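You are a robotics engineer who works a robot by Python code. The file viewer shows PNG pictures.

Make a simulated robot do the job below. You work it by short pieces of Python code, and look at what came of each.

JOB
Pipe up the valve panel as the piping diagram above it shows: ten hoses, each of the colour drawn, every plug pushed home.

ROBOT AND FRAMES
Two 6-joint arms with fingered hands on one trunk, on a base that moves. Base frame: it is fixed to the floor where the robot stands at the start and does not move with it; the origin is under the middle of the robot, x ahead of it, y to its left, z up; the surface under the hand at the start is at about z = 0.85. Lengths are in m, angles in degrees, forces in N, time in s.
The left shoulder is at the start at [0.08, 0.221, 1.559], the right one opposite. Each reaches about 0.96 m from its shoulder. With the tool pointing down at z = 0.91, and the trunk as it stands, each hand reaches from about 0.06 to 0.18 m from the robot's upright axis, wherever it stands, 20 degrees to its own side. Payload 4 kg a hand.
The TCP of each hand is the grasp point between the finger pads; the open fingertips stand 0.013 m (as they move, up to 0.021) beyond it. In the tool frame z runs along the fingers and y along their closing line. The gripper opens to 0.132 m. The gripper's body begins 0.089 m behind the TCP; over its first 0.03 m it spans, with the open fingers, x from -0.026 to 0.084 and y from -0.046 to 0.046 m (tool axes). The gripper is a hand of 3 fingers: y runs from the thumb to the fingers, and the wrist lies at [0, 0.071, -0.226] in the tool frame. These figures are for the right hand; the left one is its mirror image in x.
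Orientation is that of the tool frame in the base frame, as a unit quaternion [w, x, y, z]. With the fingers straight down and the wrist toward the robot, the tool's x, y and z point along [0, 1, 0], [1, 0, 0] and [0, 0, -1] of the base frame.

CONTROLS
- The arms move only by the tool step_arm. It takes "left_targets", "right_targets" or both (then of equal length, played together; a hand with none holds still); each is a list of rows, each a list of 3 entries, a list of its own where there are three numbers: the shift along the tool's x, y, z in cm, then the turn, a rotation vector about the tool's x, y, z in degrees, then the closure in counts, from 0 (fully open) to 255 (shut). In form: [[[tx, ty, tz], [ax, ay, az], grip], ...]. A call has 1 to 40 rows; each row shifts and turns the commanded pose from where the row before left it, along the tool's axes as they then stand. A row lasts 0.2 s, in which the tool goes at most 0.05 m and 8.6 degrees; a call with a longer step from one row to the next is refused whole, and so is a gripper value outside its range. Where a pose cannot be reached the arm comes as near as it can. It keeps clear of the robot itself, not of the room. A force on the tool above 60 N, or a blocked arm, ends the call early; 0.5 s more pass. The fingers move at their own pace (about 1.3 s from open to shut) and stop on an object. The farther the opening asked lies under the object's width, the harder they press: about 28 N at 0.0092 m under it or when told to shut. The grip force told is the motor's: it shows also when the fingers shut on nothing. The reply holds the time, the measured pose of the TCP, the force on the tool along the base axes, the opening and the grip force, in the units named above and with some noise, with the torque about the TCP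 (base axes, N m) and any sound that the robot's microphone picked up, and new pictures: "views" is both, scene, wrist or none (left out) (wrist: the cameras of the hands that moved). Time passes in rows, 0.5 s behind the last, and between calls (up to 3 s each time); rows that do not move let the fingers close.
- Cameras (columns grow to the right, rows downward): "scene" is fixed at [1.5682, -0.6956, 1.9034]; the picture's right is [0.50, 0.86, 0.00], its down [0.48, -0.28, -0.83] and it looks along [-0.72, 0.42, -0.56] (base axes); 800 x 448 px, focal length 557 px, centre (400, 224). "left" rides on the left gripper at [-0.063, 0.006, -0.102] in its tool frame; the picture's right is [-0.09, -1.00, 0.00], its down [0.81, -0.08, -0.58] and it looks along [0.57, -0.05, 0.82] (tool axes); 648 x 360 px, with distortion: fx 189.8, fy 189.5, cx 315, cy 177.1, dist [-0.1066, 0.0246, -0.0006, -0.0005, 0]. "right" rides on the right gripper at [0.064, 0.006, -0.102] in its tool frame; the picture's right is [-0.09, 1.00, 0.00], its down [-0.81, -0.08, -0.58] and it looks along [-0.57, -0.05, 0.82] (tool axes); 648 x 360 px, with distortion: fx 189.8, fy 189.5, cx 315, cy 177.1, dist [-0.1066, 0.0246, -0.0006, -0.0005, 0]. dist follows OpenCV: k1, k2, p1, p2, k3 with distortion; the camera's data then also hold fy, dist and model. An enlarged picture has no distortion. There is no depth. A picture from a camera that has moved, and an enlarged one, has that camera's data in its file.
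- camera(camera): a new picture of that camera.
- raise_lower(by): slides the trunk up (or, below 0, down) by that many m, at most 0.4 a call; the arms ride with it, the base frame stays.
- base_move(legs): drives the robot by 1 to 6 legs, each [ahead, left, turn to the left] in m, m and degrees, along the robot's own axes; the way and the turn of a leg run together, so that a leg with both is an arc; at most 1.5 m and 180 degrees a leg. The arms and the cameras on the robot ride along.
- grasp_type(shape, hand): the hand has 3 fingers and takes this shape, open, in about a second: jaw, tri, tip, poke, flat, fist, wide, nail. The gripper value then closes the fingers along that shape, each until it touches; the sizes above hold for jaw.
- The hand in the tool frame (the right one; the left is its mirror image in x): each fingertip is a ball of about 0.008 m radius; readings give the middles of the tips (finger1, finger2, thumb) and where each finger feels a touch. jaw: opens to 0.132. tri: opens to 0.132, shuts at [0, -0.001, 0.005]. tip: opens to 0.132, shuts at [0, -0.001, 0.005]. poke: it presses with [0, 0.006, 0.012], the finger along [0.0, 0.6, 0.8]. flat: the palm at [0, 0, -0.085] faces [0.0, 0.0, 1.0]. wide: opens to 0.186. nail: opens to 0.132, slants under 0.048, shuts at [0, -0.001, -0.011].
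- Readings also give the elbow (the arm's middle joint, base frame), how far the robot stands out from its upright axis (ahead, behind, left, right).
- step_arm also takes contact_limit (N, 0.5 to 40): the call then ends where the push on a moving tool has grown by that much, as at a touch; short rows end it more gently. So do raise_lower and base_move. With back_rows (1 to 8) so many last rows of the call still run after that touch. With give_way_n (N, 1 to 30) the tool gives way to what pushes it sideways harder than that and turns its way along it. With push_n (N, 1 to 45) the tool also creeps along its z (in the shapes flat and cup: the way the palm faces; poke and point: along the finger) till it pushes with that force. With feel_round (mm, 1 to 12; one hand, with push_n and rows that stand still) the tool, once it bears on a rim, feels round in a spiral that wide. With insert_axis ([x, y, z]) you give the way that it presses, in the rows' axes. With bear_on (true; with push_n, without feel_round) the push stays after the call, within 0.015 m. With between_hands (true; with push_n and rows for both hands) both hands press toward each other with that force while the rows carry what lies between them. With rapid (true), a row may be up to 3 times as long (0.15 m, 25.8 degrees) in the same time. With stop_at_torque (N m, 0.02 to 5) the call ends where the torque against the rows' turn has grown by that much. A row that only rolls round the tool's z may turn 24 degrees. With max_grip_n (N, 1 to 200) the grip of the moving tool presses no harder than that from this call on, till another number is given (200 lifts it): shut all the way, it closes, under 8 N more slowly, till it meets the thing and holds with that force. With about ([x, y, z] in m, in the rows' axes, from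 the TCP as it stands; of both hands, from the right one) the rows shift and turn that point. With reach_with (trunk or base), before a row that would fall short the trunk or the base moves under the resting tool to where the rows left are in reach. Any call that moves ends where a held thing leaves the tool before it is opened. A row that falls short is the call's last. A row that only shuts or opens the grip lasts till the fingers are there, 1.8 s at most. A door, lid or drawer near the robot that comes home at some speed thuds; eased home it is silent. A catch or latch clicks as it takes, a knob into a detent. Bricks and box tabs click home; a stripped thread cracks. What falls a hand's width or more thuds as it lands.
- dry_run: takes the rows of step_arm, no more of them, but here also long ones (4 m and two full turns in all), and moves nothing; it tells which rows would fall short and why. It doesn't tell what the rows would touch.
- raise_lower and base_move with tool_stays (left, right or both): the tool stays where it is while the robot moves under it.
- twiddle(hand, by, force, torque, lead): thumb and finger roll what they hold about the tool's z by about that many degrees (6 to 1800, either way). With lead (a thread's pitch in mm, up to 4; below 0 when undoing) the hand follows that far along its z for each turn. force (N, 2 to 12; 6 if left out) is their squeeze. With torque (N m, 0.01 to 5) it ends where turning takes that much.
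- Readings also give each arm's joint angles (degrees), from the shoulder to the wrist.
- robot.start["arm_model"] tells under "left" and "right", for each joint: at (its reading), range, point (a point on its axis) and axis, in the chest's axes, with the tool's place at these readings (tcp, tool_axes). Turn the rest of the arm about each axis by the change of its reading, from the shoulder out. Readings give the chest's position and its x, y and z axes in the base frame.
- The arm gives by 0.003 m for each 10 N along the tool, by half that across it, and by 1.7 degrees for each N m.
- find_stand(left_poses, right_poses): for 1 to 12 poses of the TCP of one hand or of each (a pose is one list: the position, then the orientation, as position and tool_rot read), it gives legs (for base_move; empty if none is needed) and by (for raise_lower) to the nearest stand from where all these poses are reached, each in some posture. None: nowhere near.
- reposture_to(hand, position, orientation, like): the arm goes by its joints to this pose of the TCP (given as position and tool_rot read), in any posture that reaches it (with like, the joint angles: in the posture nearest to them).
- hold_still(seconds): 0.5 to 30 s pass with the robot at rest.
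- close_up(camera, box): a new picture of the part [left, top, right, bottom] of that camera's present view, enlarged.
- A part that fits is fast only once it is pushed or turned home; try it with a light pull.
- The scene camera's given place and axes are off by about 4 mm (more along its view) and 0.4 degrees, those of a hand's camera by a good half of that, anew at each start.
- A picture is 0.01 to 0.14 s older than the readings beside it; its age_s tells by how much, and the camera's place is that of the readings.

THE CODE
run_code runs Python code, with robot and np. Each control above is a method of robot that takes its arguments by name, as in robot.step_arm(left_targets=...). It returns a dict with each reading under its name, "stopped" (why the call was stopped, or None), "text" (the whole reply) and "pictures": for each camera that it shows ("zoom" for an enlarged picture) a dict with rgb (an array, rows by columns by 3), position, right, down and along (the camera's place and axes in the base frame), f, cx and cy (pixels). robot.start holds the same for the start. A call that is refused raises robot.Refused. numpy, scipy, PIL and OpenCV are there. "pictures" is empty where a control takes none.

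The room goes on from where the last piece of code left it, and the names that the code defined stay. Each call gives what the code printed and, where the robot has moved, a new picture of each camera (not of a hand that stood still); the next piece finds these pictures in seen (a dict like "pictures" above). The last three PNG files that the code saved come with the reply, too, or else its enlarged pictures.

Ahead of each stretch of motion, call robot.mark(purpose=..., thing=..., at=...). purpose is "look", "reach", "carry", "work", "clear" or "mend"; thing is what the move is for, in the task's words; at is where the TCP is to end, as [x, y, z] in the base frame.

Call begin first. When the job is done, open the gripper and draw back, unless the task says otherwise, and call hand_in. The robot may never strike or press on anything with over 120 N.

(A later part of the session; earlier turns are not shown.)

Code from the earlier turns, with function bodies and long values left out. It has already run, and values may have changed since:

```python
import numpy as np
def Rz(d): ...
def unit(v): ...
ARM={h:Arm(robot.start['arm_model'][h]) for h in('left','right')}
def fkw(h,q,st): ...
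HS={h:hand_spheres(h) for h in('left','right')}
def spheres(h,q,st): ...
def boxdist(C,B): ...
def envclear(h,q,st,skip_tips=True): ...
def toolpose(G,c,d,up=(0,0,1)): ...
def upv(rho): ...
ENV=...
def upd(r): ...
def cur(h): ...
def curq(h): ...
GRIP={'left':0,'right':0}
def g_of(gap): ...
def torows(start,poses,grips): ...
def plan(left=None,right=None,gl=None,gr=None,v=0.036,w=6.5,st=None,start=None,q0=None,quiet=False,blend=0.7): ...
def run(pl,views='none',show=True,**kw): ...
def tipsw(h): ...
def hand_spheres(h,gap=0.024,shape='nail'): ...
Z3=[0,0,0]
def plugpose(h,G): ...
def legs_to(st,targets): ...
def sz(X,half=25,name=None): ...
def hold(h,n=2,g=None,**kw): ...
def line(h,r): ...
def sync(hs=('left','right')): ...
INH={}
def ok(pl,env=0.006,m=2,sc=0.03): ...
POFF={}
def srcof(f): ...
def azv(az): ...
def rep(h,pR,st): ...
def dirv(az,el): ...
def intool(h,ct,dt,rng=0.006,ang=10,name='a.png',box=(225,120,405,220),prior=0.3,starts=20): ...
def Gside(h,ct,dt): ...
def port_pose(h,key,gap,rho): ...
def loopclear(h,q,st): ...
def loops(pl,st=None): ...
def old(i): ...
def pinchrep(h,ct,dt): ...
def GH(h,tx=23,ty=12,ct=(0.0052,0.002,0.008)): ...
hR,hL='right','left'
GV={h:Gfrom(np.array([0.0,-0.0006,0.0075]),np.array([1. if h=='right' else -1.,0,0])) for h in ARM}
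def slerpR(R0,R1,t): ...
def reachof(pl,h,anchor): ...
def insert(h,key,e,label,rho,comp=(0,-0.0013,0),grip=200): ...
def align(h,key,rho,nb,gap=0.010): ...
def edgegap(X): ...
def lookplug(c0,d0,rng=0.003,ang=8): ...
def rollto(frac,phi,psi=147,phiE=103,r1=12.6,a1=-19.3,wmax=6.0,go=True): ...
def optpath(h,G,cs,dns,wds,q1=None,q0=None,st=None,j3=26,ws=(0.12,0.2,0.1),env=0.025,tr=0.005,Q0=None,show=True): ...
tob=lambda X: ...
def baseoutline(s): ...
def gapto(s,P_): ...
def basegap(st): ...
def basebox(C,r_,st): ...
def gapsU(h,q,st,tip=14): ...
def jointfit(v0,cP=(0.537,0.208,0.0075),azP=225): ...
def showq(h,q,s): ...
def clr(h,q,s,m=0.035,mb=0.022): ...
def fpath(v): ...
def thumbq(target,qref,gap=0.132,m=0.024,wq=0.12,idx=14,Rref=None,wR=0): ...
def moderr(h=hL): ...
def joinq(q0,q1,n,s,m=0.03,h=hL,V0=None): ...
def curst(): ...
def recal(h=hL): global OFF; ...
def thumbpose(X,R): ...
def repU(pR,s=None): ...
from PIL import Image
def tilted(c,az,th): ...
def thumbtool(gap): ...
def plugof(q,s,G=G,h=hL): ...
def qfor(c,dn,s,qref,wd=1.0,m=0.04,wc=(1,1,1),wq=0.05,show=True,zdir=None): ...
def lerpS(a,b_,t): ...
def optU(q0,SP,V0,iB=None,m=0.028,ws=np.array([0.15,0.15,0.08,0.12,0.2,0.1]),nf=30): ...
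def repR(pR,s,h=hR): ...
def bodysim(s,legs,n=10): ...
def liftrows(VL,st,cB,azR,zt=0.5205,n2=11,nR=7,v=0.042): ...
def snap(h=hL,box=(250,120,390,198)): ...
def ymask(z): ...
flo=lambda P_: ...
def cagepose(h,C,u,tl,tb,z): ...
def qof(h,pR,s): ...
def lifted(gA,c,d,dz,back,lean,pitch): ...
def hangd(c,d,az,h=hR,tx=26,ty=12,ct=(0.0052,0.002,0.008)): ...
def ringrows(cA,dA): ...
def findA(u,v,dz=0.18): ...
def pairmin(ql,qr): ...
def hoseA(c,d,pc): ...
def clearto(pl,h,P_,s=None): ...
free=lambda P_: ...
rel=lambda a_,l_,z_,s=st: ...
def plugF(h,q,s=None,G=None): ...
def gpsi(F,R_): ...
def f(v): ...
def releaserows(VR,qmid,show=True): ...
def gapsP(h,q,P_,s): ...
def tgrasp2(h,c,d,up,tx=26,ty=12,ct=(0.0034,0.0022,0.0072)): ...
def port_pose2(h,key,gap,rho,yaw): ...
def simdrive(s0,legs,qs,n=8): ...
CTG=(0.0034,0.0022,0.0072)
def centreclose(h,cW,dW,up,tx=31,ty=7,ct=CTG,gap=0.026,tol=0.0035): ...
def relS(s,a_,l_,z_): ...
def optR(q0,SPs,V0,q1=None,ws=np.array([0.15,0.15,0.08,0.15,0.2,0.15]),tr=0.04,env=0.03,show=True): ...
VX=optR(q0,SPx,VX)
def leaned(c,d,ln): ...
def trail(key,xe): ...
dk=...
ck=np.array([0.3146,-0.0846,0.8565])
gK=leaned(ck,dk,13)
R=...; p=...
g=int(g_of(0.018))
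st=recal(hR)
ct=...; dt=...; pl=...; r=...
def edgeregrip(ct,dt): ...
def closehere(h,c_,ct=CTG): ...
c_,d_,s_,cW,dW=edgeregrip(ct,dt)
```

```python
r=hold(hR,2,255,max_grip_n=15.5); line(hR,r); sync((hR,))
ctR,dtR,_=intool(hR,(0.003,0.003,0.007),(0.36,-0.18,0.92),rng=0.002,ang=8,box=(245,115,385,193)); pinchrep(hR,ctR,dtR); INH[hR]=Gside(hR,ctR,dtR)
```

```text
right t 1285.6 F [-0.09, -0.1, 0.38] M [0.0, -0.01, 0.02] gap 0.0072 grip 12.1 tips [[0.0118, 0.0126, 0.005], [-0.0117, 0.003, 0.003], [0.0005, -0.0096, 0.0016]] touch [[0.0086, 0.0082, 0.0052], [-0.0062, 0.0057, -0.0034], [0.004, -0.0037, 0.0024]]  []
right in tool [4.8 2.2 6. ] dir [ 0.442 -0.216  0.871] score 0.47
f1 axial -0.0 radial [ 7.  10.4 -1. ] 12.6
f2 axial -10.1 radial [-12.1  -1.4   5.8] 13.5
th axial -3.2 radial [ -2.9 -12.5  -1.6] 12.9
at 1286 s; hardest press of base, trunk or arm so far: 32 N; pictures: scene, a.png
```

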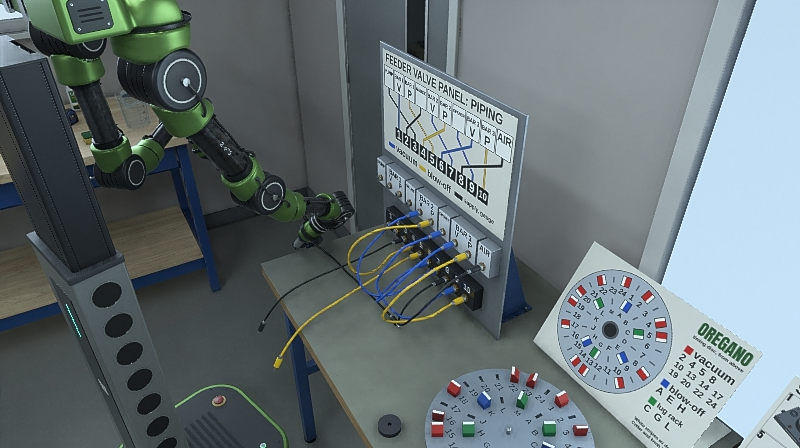

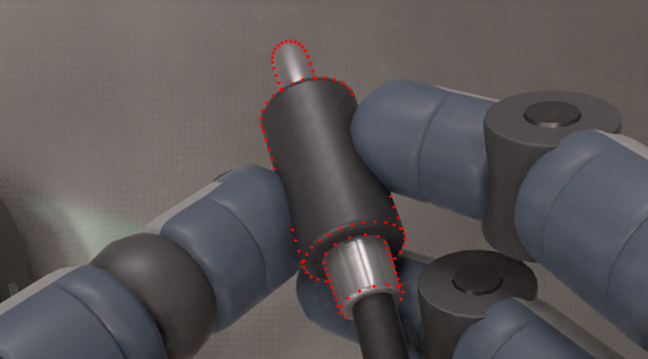

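```python
st=curst(); key='L1'; q0=curq(hR); HS[hR]=hand_spheres(hR,0.008,'jaw')
SPx=[(st,(0.11,-0.226,0.868),0.6,dirv(193,-17),0.3,0,0.1),(st,(0.04,-0.245,0.94),0.5,dirv(195,-3),0.25,0,0.1),(st,(-0.005,-0.275,1.05),0.5,dirv(193,8),0.2,0,0.1),(st,(0.02,-0.315,1.21),0.5,dirv(185,8),0.3,-10,0.05),(st,relS(st,0.375,0.03,1.375),0.8,dirv(175,5),0.45,-20,0.05)]
VX=optR(q0,SPx,VX)
pl=plan(right=[(*fkw(hR,q,st)[:2],'j') for q in VX],gr=255,v=0.032,w=7,blend=1.5); t_=robot.dry_run(right_targets=pl['rows'][hR])['text']; print(t_[:60]); assert t_.startswith('every row') and pl['sc'][0]>0.05
robot.mark(purpose='carry',thing='last black hose: draw it out from under the loops and lift it',at=pl['end'][hR][0].tolist())
r=run(pl,show=False); line(hR,r); sync()
ctR,dtR,_=intool(hR,ctR,dtR,rng=0.003,ang=14,box=(245,115,385,193),name='a.png'); pinchrep(hR,ctR,dtR); INH[hR]=Gside(hR,ctR,dtR)
```

```text
[ 0.11  -0.226  0.868] d [-0.92 -0.2  -0.33] psi 9 [-9, 17, 50, 49, -94, 0] tr 0.169 env 0.041 table lp 0.117
[ 0.04  -0.245  0.94 ] d [-0.97 -0.18 -0.18] psi 10 [-15, 14, 61, 61, -95, 9] tr 0.146 env 0.131 table lp 0.166
[-0.004 -0.275  1.05 ] d [-0.98 -0.18  0.  ] psi 12 [-19, 10, 79, 73, -96, 21] tr 0.119 env 0.164 U0 lp 0.213
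[ 0.021 -0.315  1.21 ] d [-0.96 -0.18  0.2 ] psi 11 [-18, 3, 107, 85, -99, 36] tr 0.085 env 0.235 panel lp 0.246
[ 0.14  -0.353  1.374] d [-0.92 -0.14  0.36] psi 1 [-2, -5, 140, 99, -104, 49] tr 0.058 env 0.294 panel lp 0.29
right 23 rows {'margin': (7.4, 22, 'J2'), 'env': (0.012, 0, 3, 'table'), 'trunk': 0.058, 'jump': 5} end [  -2.   -5.  140.   99. -104.   48.]
arm-arm (0.143, 11)
every row is in reach
right fingertips at the last pose, as 
right t 1290.7 F [-0.7, 0.6, -0.2] M [0.01, 0.0, -0.02] gap 0.0059 grip 10.6 tips [[0.0116, 0.0125, 0.0041], [-0.0122, 0.0043, 0.0053], [-0.0002, -0.0109, 0.003]] touch [[0.0088, 0.0071, 0.0041], [-0.0064, 0.0066, -0.0021], [0.0031, -0.0047, 0.0024]]  []
right in tool [4.9 1.3 5.9] dir [ 0.553 -0.215  0.805] score 0.58
f1 axial -0.2 radial [ 6.8 11.1 -1.7] 13.2
f2 axial -10.6 radial [-11.2   0.7   7.9] 13.7
th axial -2.5 radial [ -3.7 -12.8  -0.9] 13.3
at 1292 s; hardest press of base, trunk or arm so far: 32 N; pictures: scene, right, a.png
```

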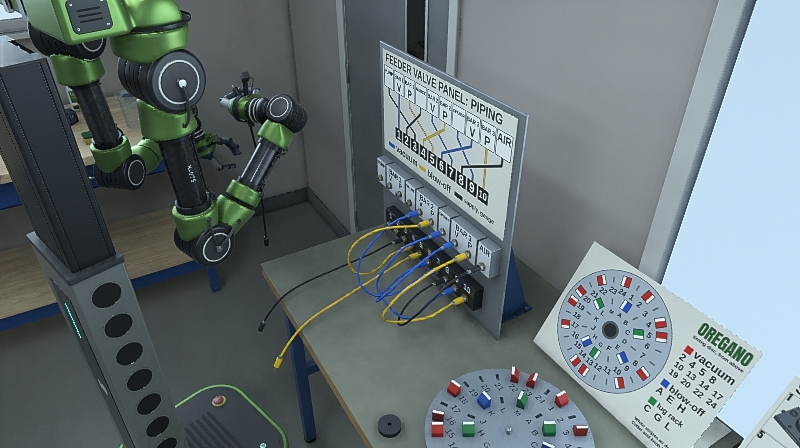

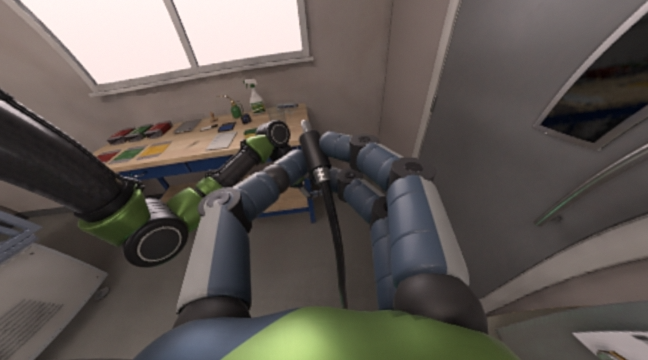

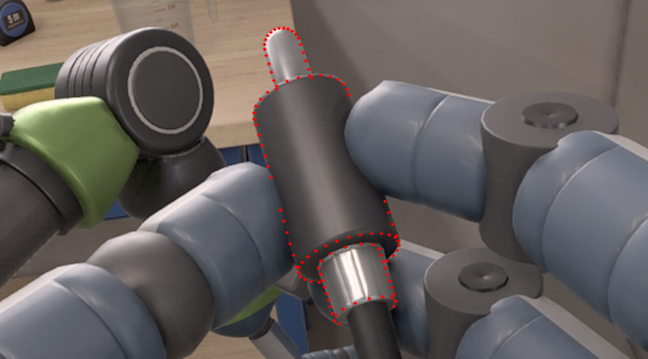

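```python
st=curst(); q0=curq(hR)
SPr=[(st,relS(st,0.43,0.03,1.372),0.5,dirv(170,12),0.1,-45,0.3),(st,relS(st,0.52,0.02,1.36),0.6,dirv(130,8),0.2,-95,0.6)]
VRr=optR(q0,SPr,[q0+[-10,5,-5,-20,10,45],q0+[-25,15,-15,-60,20,90]])
SB2=(0.385,-1.01,101.0,st[3]); print(plugF(hR,VRr[-1],SB2,INH[hR])[0])
pl=plan(right=[(*fkw(hR,q,st)[:2],'j') for q in VRr],gr=255,v=0.036,w=8.4,blend=1.5); t_=robot.dry_run(right_targets=pl['rows'][hR])['text']; print(t_[:60]); assert t_.startswith('every row') and pl['sc'][0]>0.05 and pl['rep'][hR]['trunk']>0.025
robot.mark(purpose='carry',thing='black hose plug to port 2',at=port_pose(hR,key,0.02,80)[0].tolist())
r=run(pl,show=False); line(hR,r); sync()
ctR,dtR,_=intool(hR,ctR,dtR,rng=0.002,ang=10,box=(245,115,385,193),name='a.png'); pinchrep(hR,ctR,dtR); INH[hR]=Gside(hR,ctR,dtR)
```

```text
[ 0.125 -0.301  1.372] d [-0.86 -0.25  0.44] psi -41 [-5, -7, 139, 75, -95, 9] tr 0.047 env 0.303 panel lp 0.297
[ 0.111 -0.213  1.362] d [-0.97 -0.23  0.06] psi -81 [-8, -2, 134, 43, -83, -24] tr 0.069 env 0.242 panel lp 0.278
[ 0.2671 -0.5034  1.3617]
right 13 rows {'margin': (7.5, 2, 'J2'), 'env': (0.242, 12, 2, 'panel'), 'trunk': 0.05, 'jump': 8} end [ -8.  -2. 134.  43. -83. -24.]
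arm-arm (0.271, 0)
every row is in reach
right fingertips at the last pose, as 
right t 1299.6 F [-0.5, -0.5, -0.7] M [0.01, 0.05, 0.03] gap 0.006 grip 10.7 tips [[0.0116, 0.0125, 0.0041], [-0.0122, 0.0043, 0.0053], [-0.0002, -0.0109, 0.003]] touch [[0.0085, 0.0077, 0.0043], [-0.0068, 0.0049, -0.0028], [0.0038, -0.0048, 0.0026]]  []
right in tool [5.3 1.1 5.7] dir [ 0.534 -0.209  0.819] score 0.59
f1 axial -0.3 radial [ 6.5 11.3 -1.3] 13.1
f2 axial -10.3 radial [-12.    1.    8.1] 14.5
th axial -2.7 radial [ -4.1 -12.6  -0.5] 13.2
at 1301 s; hardest press of base, trunk or arm so far: 32 N; pictures: scene, right, a.png
```

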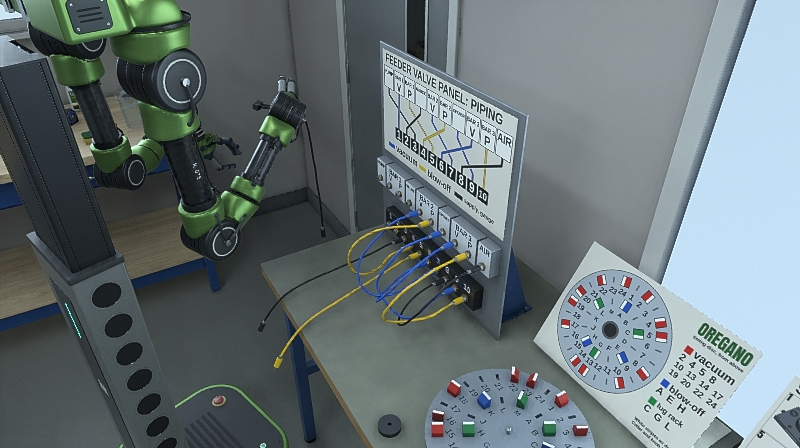

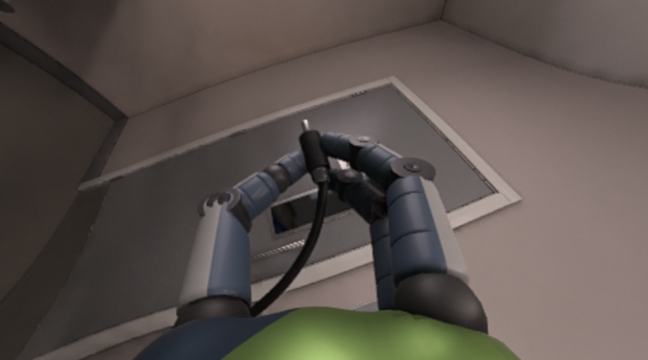

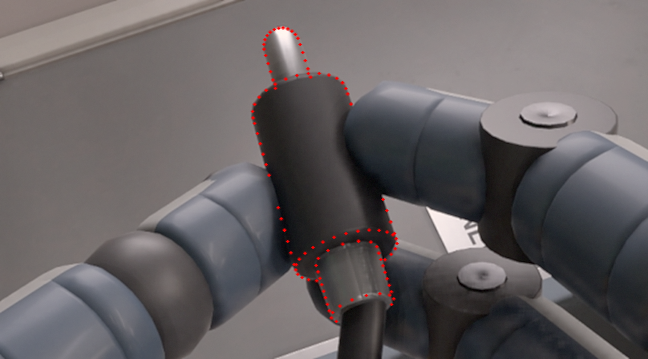

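```python
import time
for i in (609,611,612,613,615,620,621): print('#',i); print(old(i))
print(curst(),curq(hR),curq(hL))
```

```text
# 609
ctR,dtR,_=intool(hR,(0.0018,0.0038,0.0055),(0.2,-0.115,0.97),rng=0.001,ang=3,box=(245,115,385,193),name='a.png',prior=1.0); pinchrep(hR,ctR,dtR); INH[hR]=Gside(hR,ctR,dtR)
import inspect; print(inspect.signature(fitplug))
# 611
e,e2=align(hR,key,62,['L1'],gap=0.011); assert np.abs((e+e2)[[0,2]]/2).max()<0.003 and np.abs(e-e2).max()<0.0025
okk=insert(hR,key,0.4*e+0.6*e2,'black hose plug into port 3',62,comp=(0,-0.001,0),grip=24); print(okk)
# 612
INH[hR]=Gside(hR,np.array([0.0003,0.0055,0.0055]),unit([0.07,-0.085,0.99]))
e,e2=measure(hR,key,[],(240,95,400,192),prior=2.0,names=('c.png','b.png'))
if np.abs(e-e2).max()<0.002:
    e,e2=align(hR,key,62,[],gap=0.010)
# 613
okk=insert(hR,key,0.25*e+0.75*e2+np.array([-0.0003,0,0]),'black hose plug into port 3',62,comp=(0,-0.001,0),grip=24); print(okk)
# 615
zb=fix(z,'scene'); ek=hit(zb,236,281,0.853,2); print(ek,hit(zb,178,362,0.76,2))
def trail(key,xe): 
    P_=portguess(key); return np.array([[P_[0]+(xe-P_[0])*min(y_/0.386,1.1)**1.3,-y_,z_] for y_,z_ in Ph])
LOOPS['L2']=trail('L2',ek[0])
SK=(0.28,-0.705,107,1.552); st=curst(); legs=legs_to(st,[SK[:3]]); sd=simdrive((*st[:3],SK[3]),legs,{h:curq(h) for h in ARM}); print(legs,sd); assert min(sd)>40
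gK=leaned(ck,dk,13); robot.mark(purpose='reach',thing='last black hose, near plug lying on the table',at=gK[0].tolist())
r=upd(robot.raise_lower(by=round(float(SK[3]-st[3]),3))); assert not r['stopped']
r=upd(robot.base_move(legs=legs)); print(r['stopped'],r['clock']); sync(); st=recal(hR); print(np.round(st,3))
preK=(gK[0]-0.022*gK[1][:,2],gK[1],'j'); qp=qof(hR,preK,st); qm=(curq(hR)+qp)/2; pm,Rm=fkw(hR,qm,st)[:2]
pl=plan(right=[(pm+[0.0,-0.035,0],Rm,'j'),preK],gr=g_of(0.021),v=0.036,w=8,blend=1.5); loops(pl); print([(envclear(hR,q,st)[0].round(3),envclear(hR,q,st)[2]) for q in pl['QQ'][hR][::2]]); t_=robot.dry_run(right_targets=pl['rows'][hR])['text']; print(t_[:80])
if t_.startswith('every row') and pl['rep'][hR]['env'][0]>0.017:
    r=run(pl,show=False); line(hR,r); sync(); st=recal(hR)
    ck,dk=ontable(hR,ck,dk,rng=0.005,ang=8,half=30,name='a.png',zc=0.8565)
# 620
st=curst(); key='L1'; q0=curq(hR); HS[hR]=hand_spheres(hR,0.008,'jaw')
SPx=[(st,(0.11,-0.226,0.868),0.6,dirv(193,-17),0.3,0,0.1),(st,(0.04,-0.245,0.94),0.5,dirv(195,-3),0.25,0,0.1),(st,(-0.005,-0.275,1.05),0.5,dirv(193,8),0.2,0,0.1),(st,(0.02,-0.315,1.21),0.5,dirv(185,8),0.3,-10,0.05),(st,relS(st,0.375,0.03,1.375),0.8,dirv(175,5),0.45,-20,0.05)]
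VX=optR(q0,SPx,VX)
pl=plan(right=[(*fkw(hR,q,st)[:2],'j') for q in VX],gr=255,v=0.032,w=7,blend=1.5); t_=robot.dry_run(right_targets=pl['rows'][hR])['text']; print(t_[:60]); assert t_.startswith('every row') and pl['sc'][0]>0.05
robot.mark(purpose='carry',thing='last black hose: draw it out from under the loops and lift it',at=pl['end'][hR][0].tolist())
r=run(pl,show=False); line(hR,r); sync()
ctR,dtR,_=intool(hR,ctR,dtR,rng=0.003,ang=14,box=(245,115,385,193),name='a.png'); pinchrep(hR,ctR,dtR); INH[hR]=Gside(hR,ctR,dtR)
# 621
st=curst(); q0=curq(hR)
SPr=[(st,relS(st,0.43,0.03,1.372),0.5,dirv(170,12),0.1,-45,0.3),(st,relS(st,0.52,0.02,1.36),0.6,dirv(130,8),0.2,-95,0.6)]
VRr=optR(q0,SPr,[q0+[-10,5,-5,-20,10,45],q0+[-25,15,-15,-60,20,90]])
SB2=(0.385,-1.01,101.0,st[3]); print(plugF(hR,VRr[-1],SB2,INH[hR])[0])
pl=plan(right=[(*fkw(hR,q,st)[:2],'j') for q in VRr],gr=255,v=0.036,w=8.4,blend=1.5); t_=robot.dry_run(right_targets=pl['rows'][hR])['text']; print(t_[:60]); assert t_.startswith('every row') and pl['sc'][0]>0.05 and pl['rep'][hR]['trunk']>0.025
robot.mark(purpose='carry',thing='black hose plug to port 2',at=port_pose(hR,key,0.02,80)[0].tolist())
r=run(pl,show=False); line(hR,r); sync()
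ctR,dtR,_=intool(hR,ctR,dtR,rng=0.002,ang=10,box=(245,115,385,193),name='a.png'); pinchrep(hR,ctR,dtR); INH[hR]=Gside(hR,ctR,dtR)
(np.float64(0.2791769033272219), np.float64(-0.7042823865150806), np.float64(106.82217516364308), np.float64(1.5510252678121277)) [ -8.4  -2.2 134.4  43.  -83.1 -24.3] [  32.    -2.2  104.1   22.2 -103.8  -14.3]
at 1301 s; hardest press of base, trunk or arm so far: 32 N; pictures: none, as the robot has not moved
```

```python
z=sz((0.2,-0.25,1.1),150,'b.png')
ctR,dtR,_=intool(hR,ctR,dtR,rng=0.002,ang=10,box=(245,115,385,193),name='a.png'); pinchrep(hR,ctR,dtR); INH[hR]=Gside(hR,ctR,dtR)
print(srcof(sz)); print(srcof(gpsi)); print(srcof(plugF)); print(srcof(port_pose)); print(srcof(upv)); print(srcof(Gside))
```

```text
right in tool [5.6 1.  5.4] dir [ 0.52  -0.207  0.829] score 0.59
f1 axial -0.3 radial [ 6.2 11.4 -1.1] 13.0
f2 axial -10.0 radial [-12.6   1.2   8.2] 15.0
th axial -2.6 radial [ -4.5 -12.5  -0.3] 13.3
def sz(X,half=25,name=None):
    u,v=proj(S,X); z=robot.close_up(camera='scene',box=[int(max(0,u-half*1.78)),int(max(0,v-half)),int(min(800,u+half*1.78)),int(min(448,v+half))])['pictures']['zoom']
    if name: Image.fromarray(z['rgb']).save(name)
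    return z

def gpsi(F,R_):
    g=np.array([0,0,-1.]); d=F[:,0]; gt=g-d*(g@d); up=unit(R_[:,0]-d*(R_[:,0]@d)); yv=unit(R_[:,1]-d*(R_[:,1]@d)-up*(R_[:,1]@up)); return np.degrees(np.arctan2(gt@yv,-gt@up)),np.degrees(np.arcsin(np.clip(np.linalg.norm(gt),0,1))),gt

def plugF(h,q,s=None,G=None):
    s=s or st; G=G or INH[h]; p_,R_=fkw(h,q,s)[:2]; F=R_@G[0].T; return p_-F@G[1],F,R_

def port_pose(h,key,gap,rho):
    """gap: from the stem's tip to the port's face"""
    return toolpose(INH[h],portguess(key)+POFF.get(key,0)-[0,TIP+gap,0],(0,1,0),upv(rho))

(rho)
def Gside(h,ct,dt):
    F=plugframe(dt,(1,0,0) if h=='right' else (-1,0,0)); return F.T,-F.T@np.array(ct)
at 1305 s; hardest press of base, trunk or arm so far: 32 N; pictures: b.png, a.png
```

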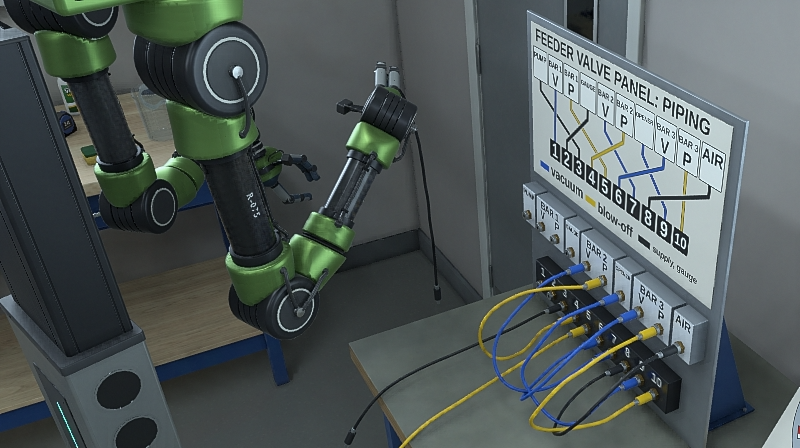

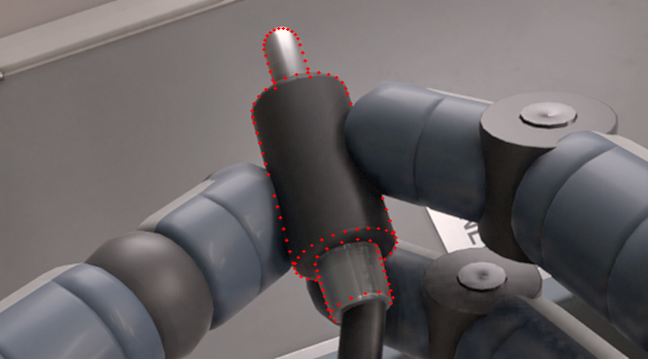

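```python
st=curst(); key='L1'; POFF[key]=np.array([0,0,0.0008]); G=INH[hR]
for SI in ((0.376,-0.81,101.0,1.445),(0.376,-0.81,101.0,1.41),(0.35,-0.81,101.0,1.42),(0.35,-0.79,101.0,1.42)):
  for rho in (62,72,82,92):
    pp=port_pose(hR,key,-0.014,rho); q=qof(hR,pp,SI)
    if q is None: print(SI,rho,'none'); continue
    c_,F,R_=plugF(hR,q,SI,G); e=envclear(hR,q,SI)
    print(SI,rho,q.round().astype(int).tolist(),'psi',round(gpsi(F,R_)[0]),'env',round(e[0],3),e[1:],'lp',loopclear(hR,q,SI)[:2],'reach',round(reachof(hR,q),3) if False else '')
```

```text
(0.376, -0.81, 101.0, 1.445) 62 [-24, 40, 24, -62, -44, 119] psi -62 env 0.016 (7, 'L1') lp (0.016, 'L2') reach 
(0.376, -0.81, 101.0, 1.445) 72 none
(0.376, -0.81, 101.0, 1.445) 82 none
(0.376, -0.81, 101.0, 1.445) 92 none
(0.376, -0.81, 101.0, 1.41) 62 [-24, 34, 42, -52, -50, 106] psi -62 env 0.016 (7, 'L1') lp (0.016, 'L2') reach 
(0.376, -0.81, 101.0, 1.41) 72 [-25, 39, 31, -62, -52, 110] psi -72 env 0.016 (7, 'L1') lp (0.018, 'L2') reach 
(0.376, -0.81, 101.0, 1.41) 82 none
(0.376, -0.81, 101.0, 1.41) 92 none
(0.35, -0.81, 101.0, 1.42) 62 [-21, 31, 46, -52, -49, 104] psi -62 env 0.016 (7, 'L1') lp (0.016, 'L2') reach 
(0.35, -0.81, 101.0, 1.42) 72 [-22, 35, 36, -61, -51, 107] psi -72 env 0.016 (7, 'L1') lp (0.018, 'L2') reach 
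(0.35, -0.81, 101.0, 1.42) 82 none
(0.35, -0.81, 101.0, 1.42) 92 none
(0.35, -0.79, 101.0, 1.42) 62 [-23, 27, 52, -50, -51, 102] psi -62 env 0.016 (7, 'L1') lp (0.016, 'L2') reach 
(0.35, -0.79, 101.0, 1.42) 72 [-24, 30, 44, -59, -54, 104] psi -72 env 0.016 (7, 'L1') lp (0.018, 'L2') reach 
(0.35, -0.79, 101.0, 1.42) 82 [-24, 34, 33, -68, -56, 107] psi -82 env 0.016 (7, 'L1') lp (0.02, 'L2') reach 
(0.35, -0.79, 101.0, 1.42) 92 none
at 1305 s; hardest press of base, trunk or arm so far: 32 N; pictures: none, as the robot has not moved
```

```python
rho=72; SI=(0.343,-0.792,101.0,1.415); SB2=(0.385,-1.008,101.0,1.415); st=curst()
legs=legs_to(st,[SB2[:3]]); print(legs,simdrive(st,legs,{h:curq(h) for h in ARM}))
midP=toolpose(G,(0.304,-0.225,0.972),(0,1,0),upv(rho)); qmid=qof(hR,midP,SI); print(rep(hR,midP,SI)); print(plugF(hR,qmid,SB2,G)[0],plugF(hR,curq(hR),SB2,G)[0])
print(simdrive(SB2,legs_to(SB2,[SI[:3]]),{hR:qmid,hL:curq(hL)}))
q0=curq(hR)
SPd=[(SB2,(0.29,-0.48,1.14),0.5,dirv(115,4),0.15,-80,0.3),(SB2,(0.32,-0.46,1.04),0.5,dirv(102,0),0.15,-76,0.3)]
VDn=optR(q0,SPd,[q0+(qmid-q0)*t for t in (0.33,0.66)],q1=qmid)
```

```text
[[-0.3204, -0.0297, -5.82]] [277, 312, 336, 328, 325, 326, 332, 341]
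[-45, 7, 85, -55, -81, 100] m34/J4 env 0.063 table tr 0.07
[ 0.3471 -0.4403  0.9717] [ 0.2657 -0.5049  1.2233]
[93, 78, 68, 63, 63, 63, 63, 63]
[ 0.29  -0.479  1.14 ] d [-0.88  0.44 -0.15] psi -69 [-26, -8, 137, 3, -82, 15] tr 0.048 env 0.282 table lp 0.289
[ 0.32  -0.459  1.04 ] d [-0.49  0.84 -0.23] psi -69 [-41, -4, 118, -30, -82, 57] tr 0.05 env 0.187 table lp 0.191
at 1305 s; hardest press of base, trunk or arm so far: 32 N; pictures: none, as the robot has not moved
```

```python
robot.mark(purpose='carry',thing='black hose plug to port 2',at=port_pose(hR,key,0.02,rho)[0].tolist())
r=upd(robot.base_move(legs=legs)); print(r['stopped'],r['clock']); assert not r['stopped']
r=upd(robot.raise_lower(by=round(float(SB2[3]-curst()[3]),3))); assert not r['stopped']; sync(); st=recal(hR); print(np.round(st,3))
ctR,dtR,_=intool(hR,ctR,dtR,rng=0.002,ang=10,box=(245,115,385,193),name='a.png'); pinchrep(hR,ctR,dtR); INH[hR]=Gside(hR,ctR,dtR); G=INH[hR]
c,d,_=plugpose(hR,G); print(c,d)
z=sz((0.3,-0.48,1.0),110,'b.png')
```

```text
None 1307.6
model err mm [ 0.8  1.7 -0.3] deg [-0.12 -0.13  0.02] elbow [ 0.5778 -0.8616  1.046 ] [-0.2  1.4  2.9] q [ -8.5  -2.4 134.3  42.9 -82.8 -24.3]
[  0.385  -1.003 101.011   1.419]
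right in tool [5.4 1.1 5.6] dir [ 0.529 -0.204  0.824] score 0.58
f1 axial -0.3 radial [ 6.4 11.4 -1.3] 13.1
f2 axial -10.2 radial [-12.2   1.1   8.1] 14.7
th axial -2.6 radial [ -4.2 -12.5  -0.4] 13.2
[ 0.2651 -0.4997  1.2257] [-0.9928 -0.103   0.0607]
at 1312 s; hardest press of base, trunk or arm so far: 32 N; pictures: scene, right, left, a.png, b.png
```

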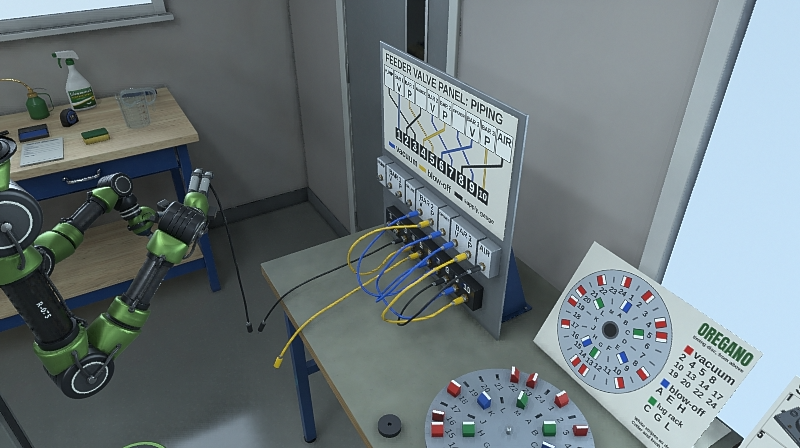

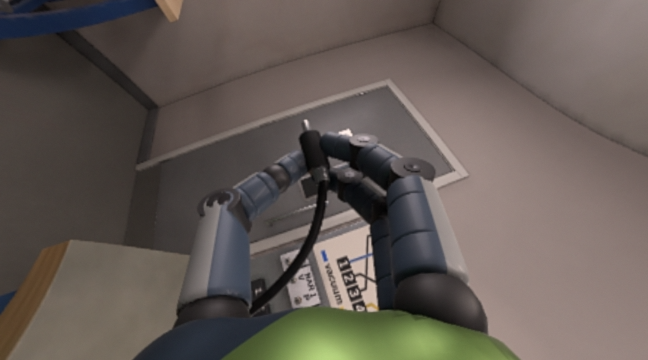

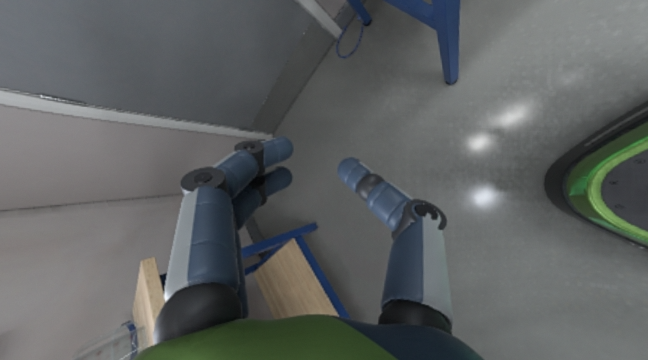

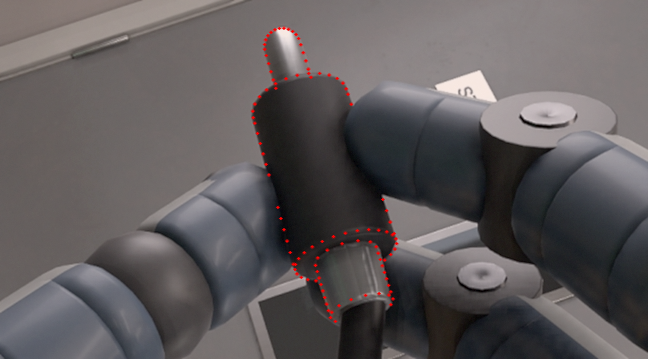

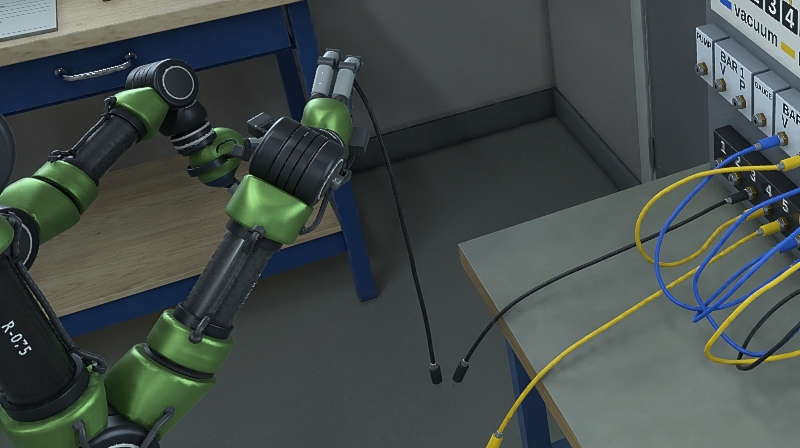

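```python
midP=toolpose(G,(0.288,-0.225,0.972),(0,1,0),upv(rho)); qmid=qof(hR,midP,SI); q0=curq(hR)
SPd=[(st,(0.285,-0.485,1.14),0.5,dirv(155,0),0.15,-78,0.3),(st,(0.31,-0.46,1.04),0.5,dirv(122,0),0.15,-75,0.3)]
VDn=optR(q0,SPd,VDn,q1=qmid)
p1=plan(right=[(*fkw(hR,q,st)[:2],'j') for q in list(VDn)+[qmid]],gr=255,v=0.034,w=7.5,blend=1.5); loops(p1); t_=robot.dry_run(right_targets=p1['rows'][hR])['text']; print(t_[:60]); assert t_.startswith('every row'); ok(p1)
r=run(p1,show=False); line(hR,r); sync()
ctR,dtR,_=intool(hR,ctR,dtR,rng=0.003,ang=14,box=(245,115,385,193),name='a.png'); pinchrep(hR,ctR,dtR); INH[hR]=Gside(hR,ctR,dtR)
z=sz((0.33,-0.45,0.85),70,'b.png')
```

```text
[ 0.285 -0.484  1.14 ] d [-0.91  0.39 -0.15] psi -68 [-26, -8, 137, 5, -83, 13] tr 0.047 env 0.284 table lp 0.293
[ 0.31  -0.459  1.04 ] d [-0.52  0.82 -0.24] psi -68 [-41, -4, 118, -28, -83, 56] tr 0.05 env 0.188 table lp 0.194
right 17 rows {'margin': (10.6, 4, 'J2'), 'env': (0.11, 16, 17, 'table'), 'trunk': 0.047, 'jump': 9} end [-46.   9.  82. -55. -82. 101.]
arm-arm (0.164, 16)
right loops (0.121, 'L2', 14, 21) row 15 [339, 331, 320, 310, 299, 284, 266, 243, 223, 204, 187, 169, 152, 138, 126, 121, 121]
every row is in reach
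right fingertips at the last pose, as 
right t 1316.9 F [0.2, 0.3, 0.0] M [0.04, 0.01, -0.02] gap 0.0056 grip 7.2 tips [[0.0125, 0.0107, 0.0041], [-0.0121, 0.003, 0.0036], [-0.0005, -0.0129, 0.0039]] touch [[0.0083, 0.0069, 0.0044], None, [0.0024, -0.0064, 0.0027]]  []
right in tool [ 5.2 -0.   7.4] dir [0.366 0.023 0.93 ] score 0.68
f1 axial -0.1 radial [ 7.3 10.7 -3.1] 13.4
f2 axial -9.8 radial [-13.8   3.2   5.3] 15.1
th axial -5.6 radial [ -3.7 -12.8   1.8] 13.4
at 1322 s; hardest press of base, trunk or arm so far: 32 N; pictures: scene, right, a.png, b.png
```

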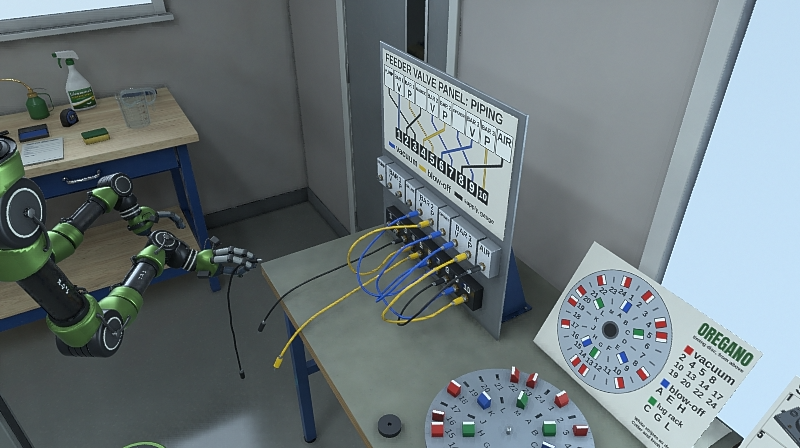

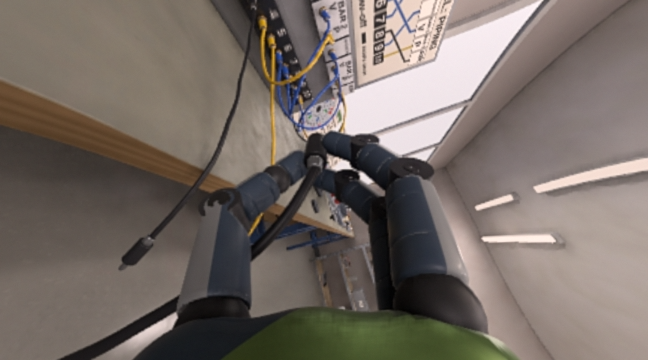

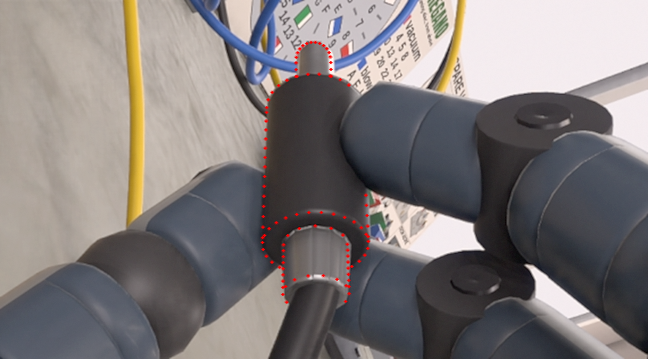

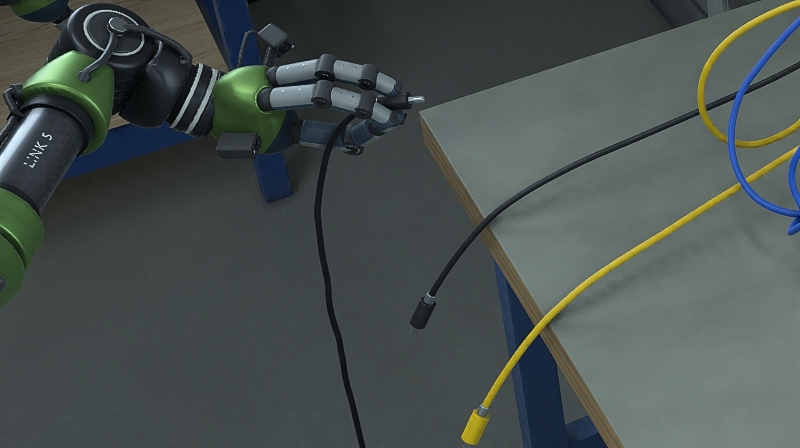

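```python
ctR,dtR,_=intool(hR,ctR,dtR,rng=0.002,ang=8,box=(245,115,385,193),name='a.png'); pinchrep(hR,ctR,dtR); INH[hR]=Gside(hR,ctR,dtR); G=INH[hR]
for rho_ in (45,55,62,72,82):
    pp=port_pose(hR,key,-0.014,rho_); q=qof(hR,pp,SI)
    if q is None: print(rho_,'none'); continue
    c_,F,R_=plugF(hR,q,SI,G); e=envclear(hR,q,SI)
    print(rho_,q.round().astype(int).tolist(),'psi',round(gpsi(F,R_)[0]),'env',round(e[0],3),e[1:],'lp',loopclear(hR,q,SI)[:2])
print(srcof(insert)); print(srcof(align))
```

```text
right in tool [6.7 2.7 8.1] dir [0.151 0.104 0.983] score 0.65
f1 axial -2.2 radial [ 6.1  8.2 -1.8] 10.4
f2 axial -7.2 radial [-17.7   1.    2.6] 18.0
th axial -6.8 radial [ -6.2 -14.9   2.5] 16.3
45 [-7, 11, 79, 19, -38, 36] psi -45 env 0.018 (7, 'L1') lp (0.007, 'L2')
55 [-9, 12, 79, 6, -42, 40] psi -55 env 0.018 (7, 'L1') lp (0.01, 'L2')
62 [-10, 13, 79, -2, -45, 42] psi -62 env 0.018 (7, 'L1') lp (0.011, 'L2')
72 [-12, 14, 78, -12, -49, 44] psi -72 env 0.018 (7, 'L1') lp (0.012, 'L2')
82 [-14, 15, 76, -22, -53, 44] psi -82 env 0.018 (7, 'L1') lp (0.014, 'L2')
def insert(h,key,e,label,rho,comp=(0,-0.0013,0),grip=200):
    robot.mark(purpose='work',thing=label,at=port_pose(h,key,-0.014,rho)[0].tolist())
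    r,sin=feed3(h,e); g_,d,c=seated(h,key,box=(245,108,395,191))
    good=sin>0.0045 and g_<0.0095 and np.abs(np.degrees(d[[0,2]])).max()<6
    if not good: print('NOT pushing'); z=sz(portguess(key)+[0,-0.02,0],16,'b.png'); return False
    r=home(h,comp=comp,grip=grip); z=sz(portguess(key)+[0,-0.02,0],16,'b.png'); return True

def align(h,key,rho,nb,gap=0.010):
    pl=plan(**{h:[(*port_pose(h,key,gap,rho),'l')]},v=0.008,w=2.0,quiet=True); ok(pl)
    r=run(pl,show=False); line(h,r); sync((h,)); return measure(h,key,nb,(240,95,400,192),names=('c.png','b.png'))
at 1326 s; hardest press of base, trunk or arm so far: 32 N; pictures: a.png
```

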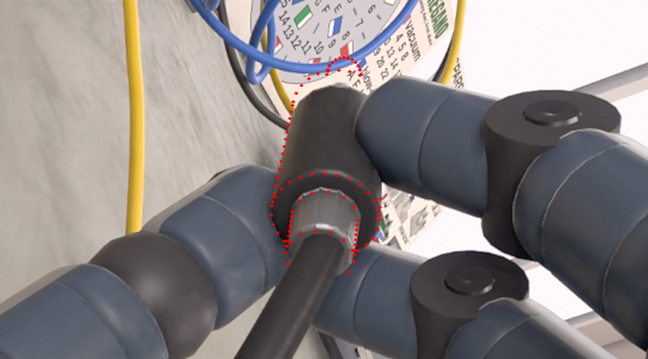

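```python
robot.mark(purpose='mend',thing='black hose plug turning in the fingers',at=cur(hR)[0].tolist())
p,R=cur(hR); sg=1 if (R@Rz(10))[2,0]>R[2,0] else -1
r=upd(robot.step_arm(right_targets=[[Z3,[0,0,sg*10.0],255]]*3)); line(hR,r)
zz=[]
for i in range(3):
    zz.append(robot.close_up(camera=hR,box=[245,115,385,193])['pictures']['zoom'])
r=hold(hR,1); line(hR,r)
zz.append(robot.close_up(camera=hR,box=[245,115,385,193])['pictures']['zoom'])
Image.fromarray(np.vstack([np.hstack([zz[0]['rgb'],zz[1]['rgb']]),np.hstack([zz[2]['rgb'],zz[3]['rgb']])])).save('a.png'); sync((hR,)); print(cur(hR)[1].round(2))
```

```text
right t 1327.4 F [-0.4, -0.2, -0.2] M [0.01, 0.0, -0.01] gap 0.0046 grip 6.9 tips [[0.0119, 0.0127, 0.0063], [-0.0115, 0.0031, 0.0027], [0.0004, -0.0109, 0.0026]] touch [[0.0084, 0.0076, 0.0057], None, [0.0032, -0.0039, 0.0028]]  []
right t 1329.6 F [-0.35, -0.24, 0.27] M [0.05, -0.01, -0.02] gap 0.0042 grip 7.7 tips [[0.0113, 0.0109, 0.0059], [-0.0115, 0.0031, 0.0027], [0.0005, -0.0087, 0.0034]] touch [[0.0112, 0.0089, 0.0048], [-0.0053, 0.0022, -0.0004], [0.0022, -0.0034, 0.0013]]  []
[[-0.61  0.56  0.56]
 [ 0.35 -0.44  0.83]
 [ 0.71  0.7   0.07]]
at 1331 s; hardest press of base, trunk or arm so far: 32 N; pictures: scene, right, a.png
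```

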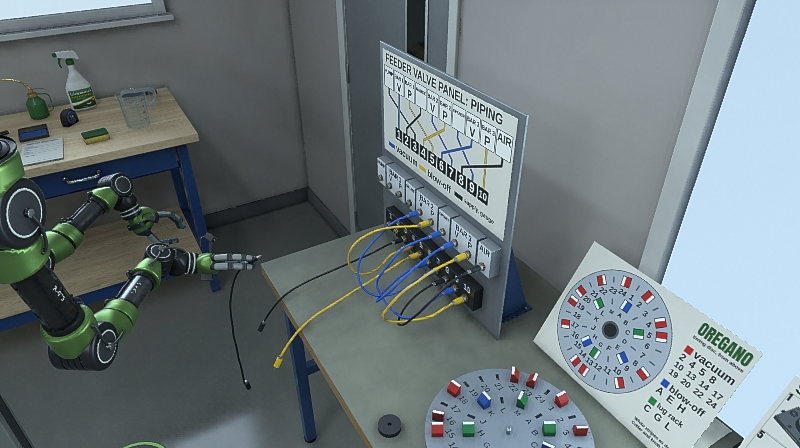

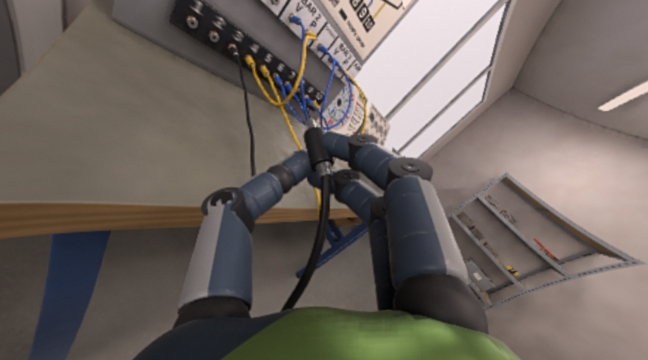

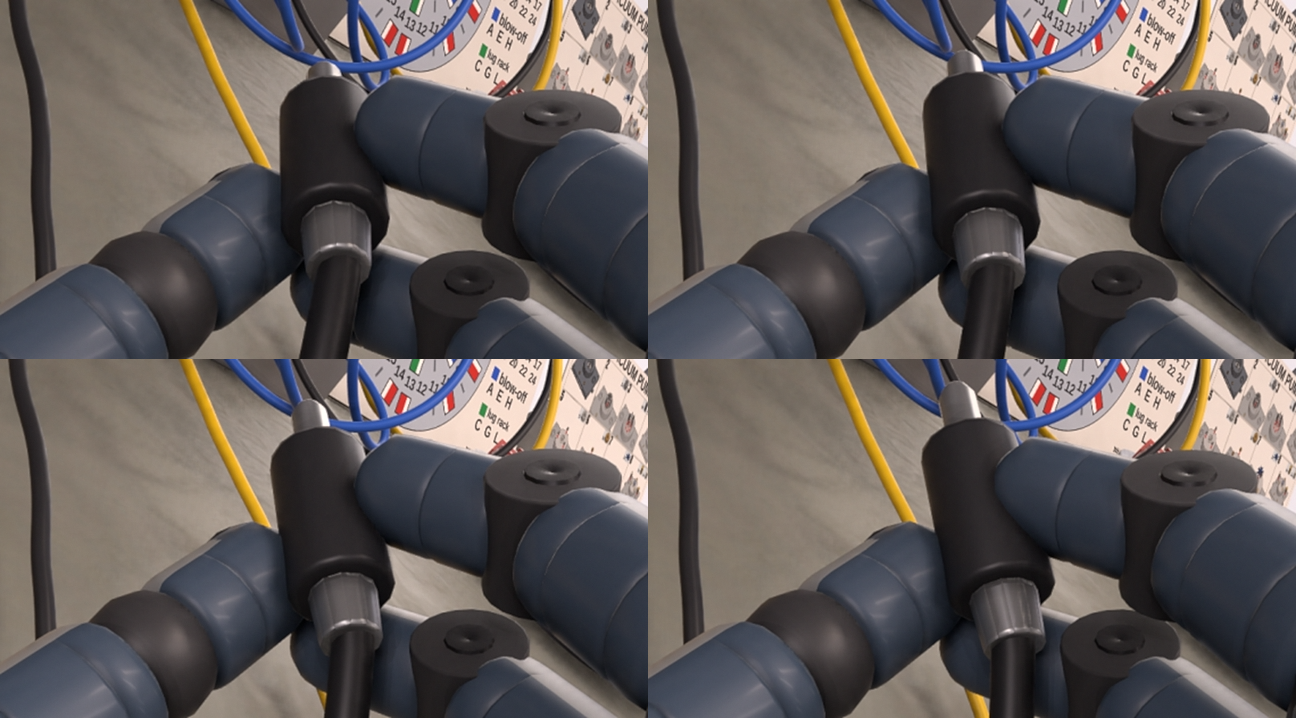

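```python
r=hold(hR,1); line(hR,r); sync((hR,))
ctR,dtR,_=intool(hR,(0.002,0.003,0.008),unit((0.35,-0.2,0.92)),rng=0.003,ang=12,box=(245,115,385,193),name='a.png'); pinchrep(hR,ctR,dtR); INH[hR]=Gside(hR,ctR,dtR); G=INH[hR]
```

```text
right t 1335.5 F [0.74, -0.14, -0.53] M [0.01, 0.02, -0.03] gap 0.0029 grip 10.7 tips [[0.0123, 0.0119, 0.0051], [-0.0121, 0.0012, 0.003], [0.0002, -0.0082, 0.0029]] touch [[0.011, 0.0097, 0.0065], None, [0.0023, -0.0017, 0.002]]  []
right in tool [6.8 3.7 7.6] dir [ 0.464 -0.161  0.871] score 0.67
f1 axial -1.0 radial [ 5.9  8.1 -1.7] 10.1
f2 axial -12.4 radial [-13.2  -4.5   6.2] 15.2
th axial -5.3 radial [ -4.2 -12.7  -0.1] 13.4
at 1336 s; hardest press of base, trunk or arm so far: 32 N; pictures: scene, a.png
```

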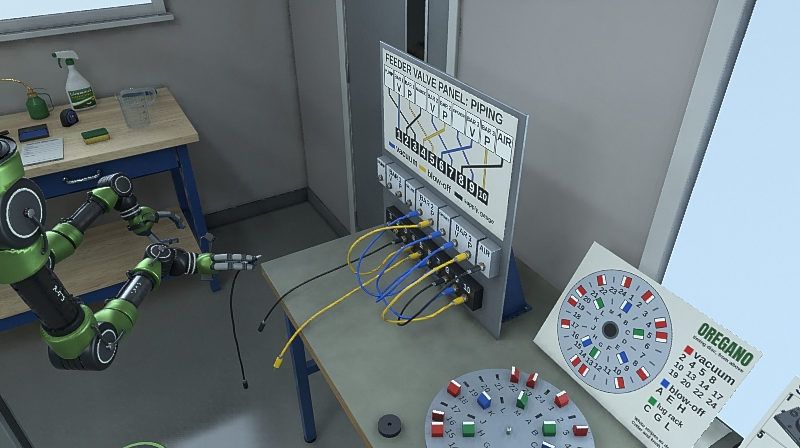

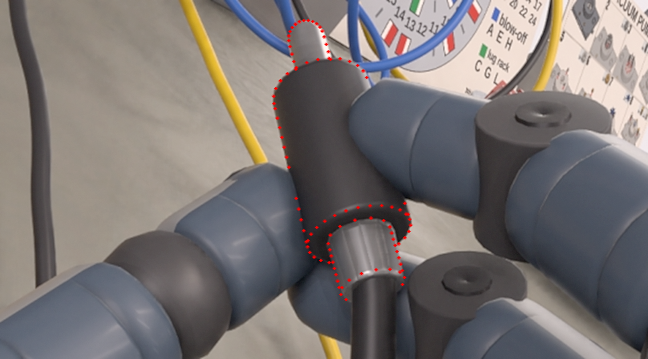

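```python
rho=58; st=curst(); midP=toolpose(G,(0.288,-0.225,0.972),(0,1,0),upv(rho)); qmid=qof(hR,midP,SI)
p1=plan(right=[(*fkw(hR,qmid,st)[:2],'j')],gr=255,v=0.03,w=5); ok(p1)
legs=legs_to(st,[SI[:3]]); sd=simdrive(st,legs,{hR:qmid,hL:curq(hL)}); print(legs,sd); assert min(sd)>35
robot.mark(purpose='carry',thing='black hose plug to port 2',at=port_pose(hR,key,0.02,rho)[0].tolist())
r=run(p1,show=False); line(hR,r)
r=upd(robot.base_move(legs=legs)); print(r['stopped'],r['clock']); line(hR,r); sync(); st=recal(hR); print(np.round(st,3))
ctR,dtR,_=intool(hR,ctR,dtR,rng=0.003,ang=12,box=(245,115,385,193),name='a.png'); pinchrep(hR,ctR,dtR); INH[hR]=Gside(hR,ctR,dtR); G=INH[hR]
```

```text
right 7 rows {'margin': (42.0, 6, 'J4'), 'env': (0.11, 0, 17, 'table'), 'trunk': 0.061, 'jump': 5} end [-44.   3.  94. -45. -73. 103.]
arm-arm (0.185, 0)
[[0.2154, -0.0006, -0.01]] [100, 88, 81, 77, 77, 77, 77, 77]
right t 1337.3 F [-1.1, -0.4, -0.3] M [0.03, 0.0, -0.02] gap 0.003 grip 10.7 tips [[0.0123, 0.0119, 0.0051], [-0.0121, 0.0012, 0.003], [0.0002, -0.0082, 0.0029]] touch [[0.0109, 0.0098, 0.0059], None, [0.002, -0.0015, 0.0017]]  []
None 1339.8
right t 1339.8 F [-0.1, 0.1, -0.8] M [0.03, 0.01, -0.02] gap 0.0013 grip 7.2 tips [[0.012, 0.0118, 0.0057], [-0.0115, 0.0012, 0.0038], [0.0002, -0.0082, 0.0029]] touch [[0.0105, 0.0095, 0.0064], None, [0.0019, -0.0017, 0.0029]]  []
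model err mm [ 1.5 -2.8 -0.5] deg [-0.12  0.01 -0.06] elbow [ 0.4949 -0.635   1.0498] [ 0.3 -4.8  3.3] q [-44.4   3.3  93.4 -45.5 -72.8 103.6]
[  0.343  -0.787 100.912   1.418]
right in tool [6.8 3.8 8.1] dir [ 0.446 -0.179  0.877] score 0.59
f1 axial -1.2 radial [ 5.8  7.8 -1.4] 9.8
f2 axial -11.4 radial [-13.1  -4.7   5.7] 15.1
th axial -5.3 radial [ -4.2 -13.   -0.5] 13.6
at 1342 s; hardest press of base, trunk or arm so far: 32 N; pictures: scene, right, left, a.png
```

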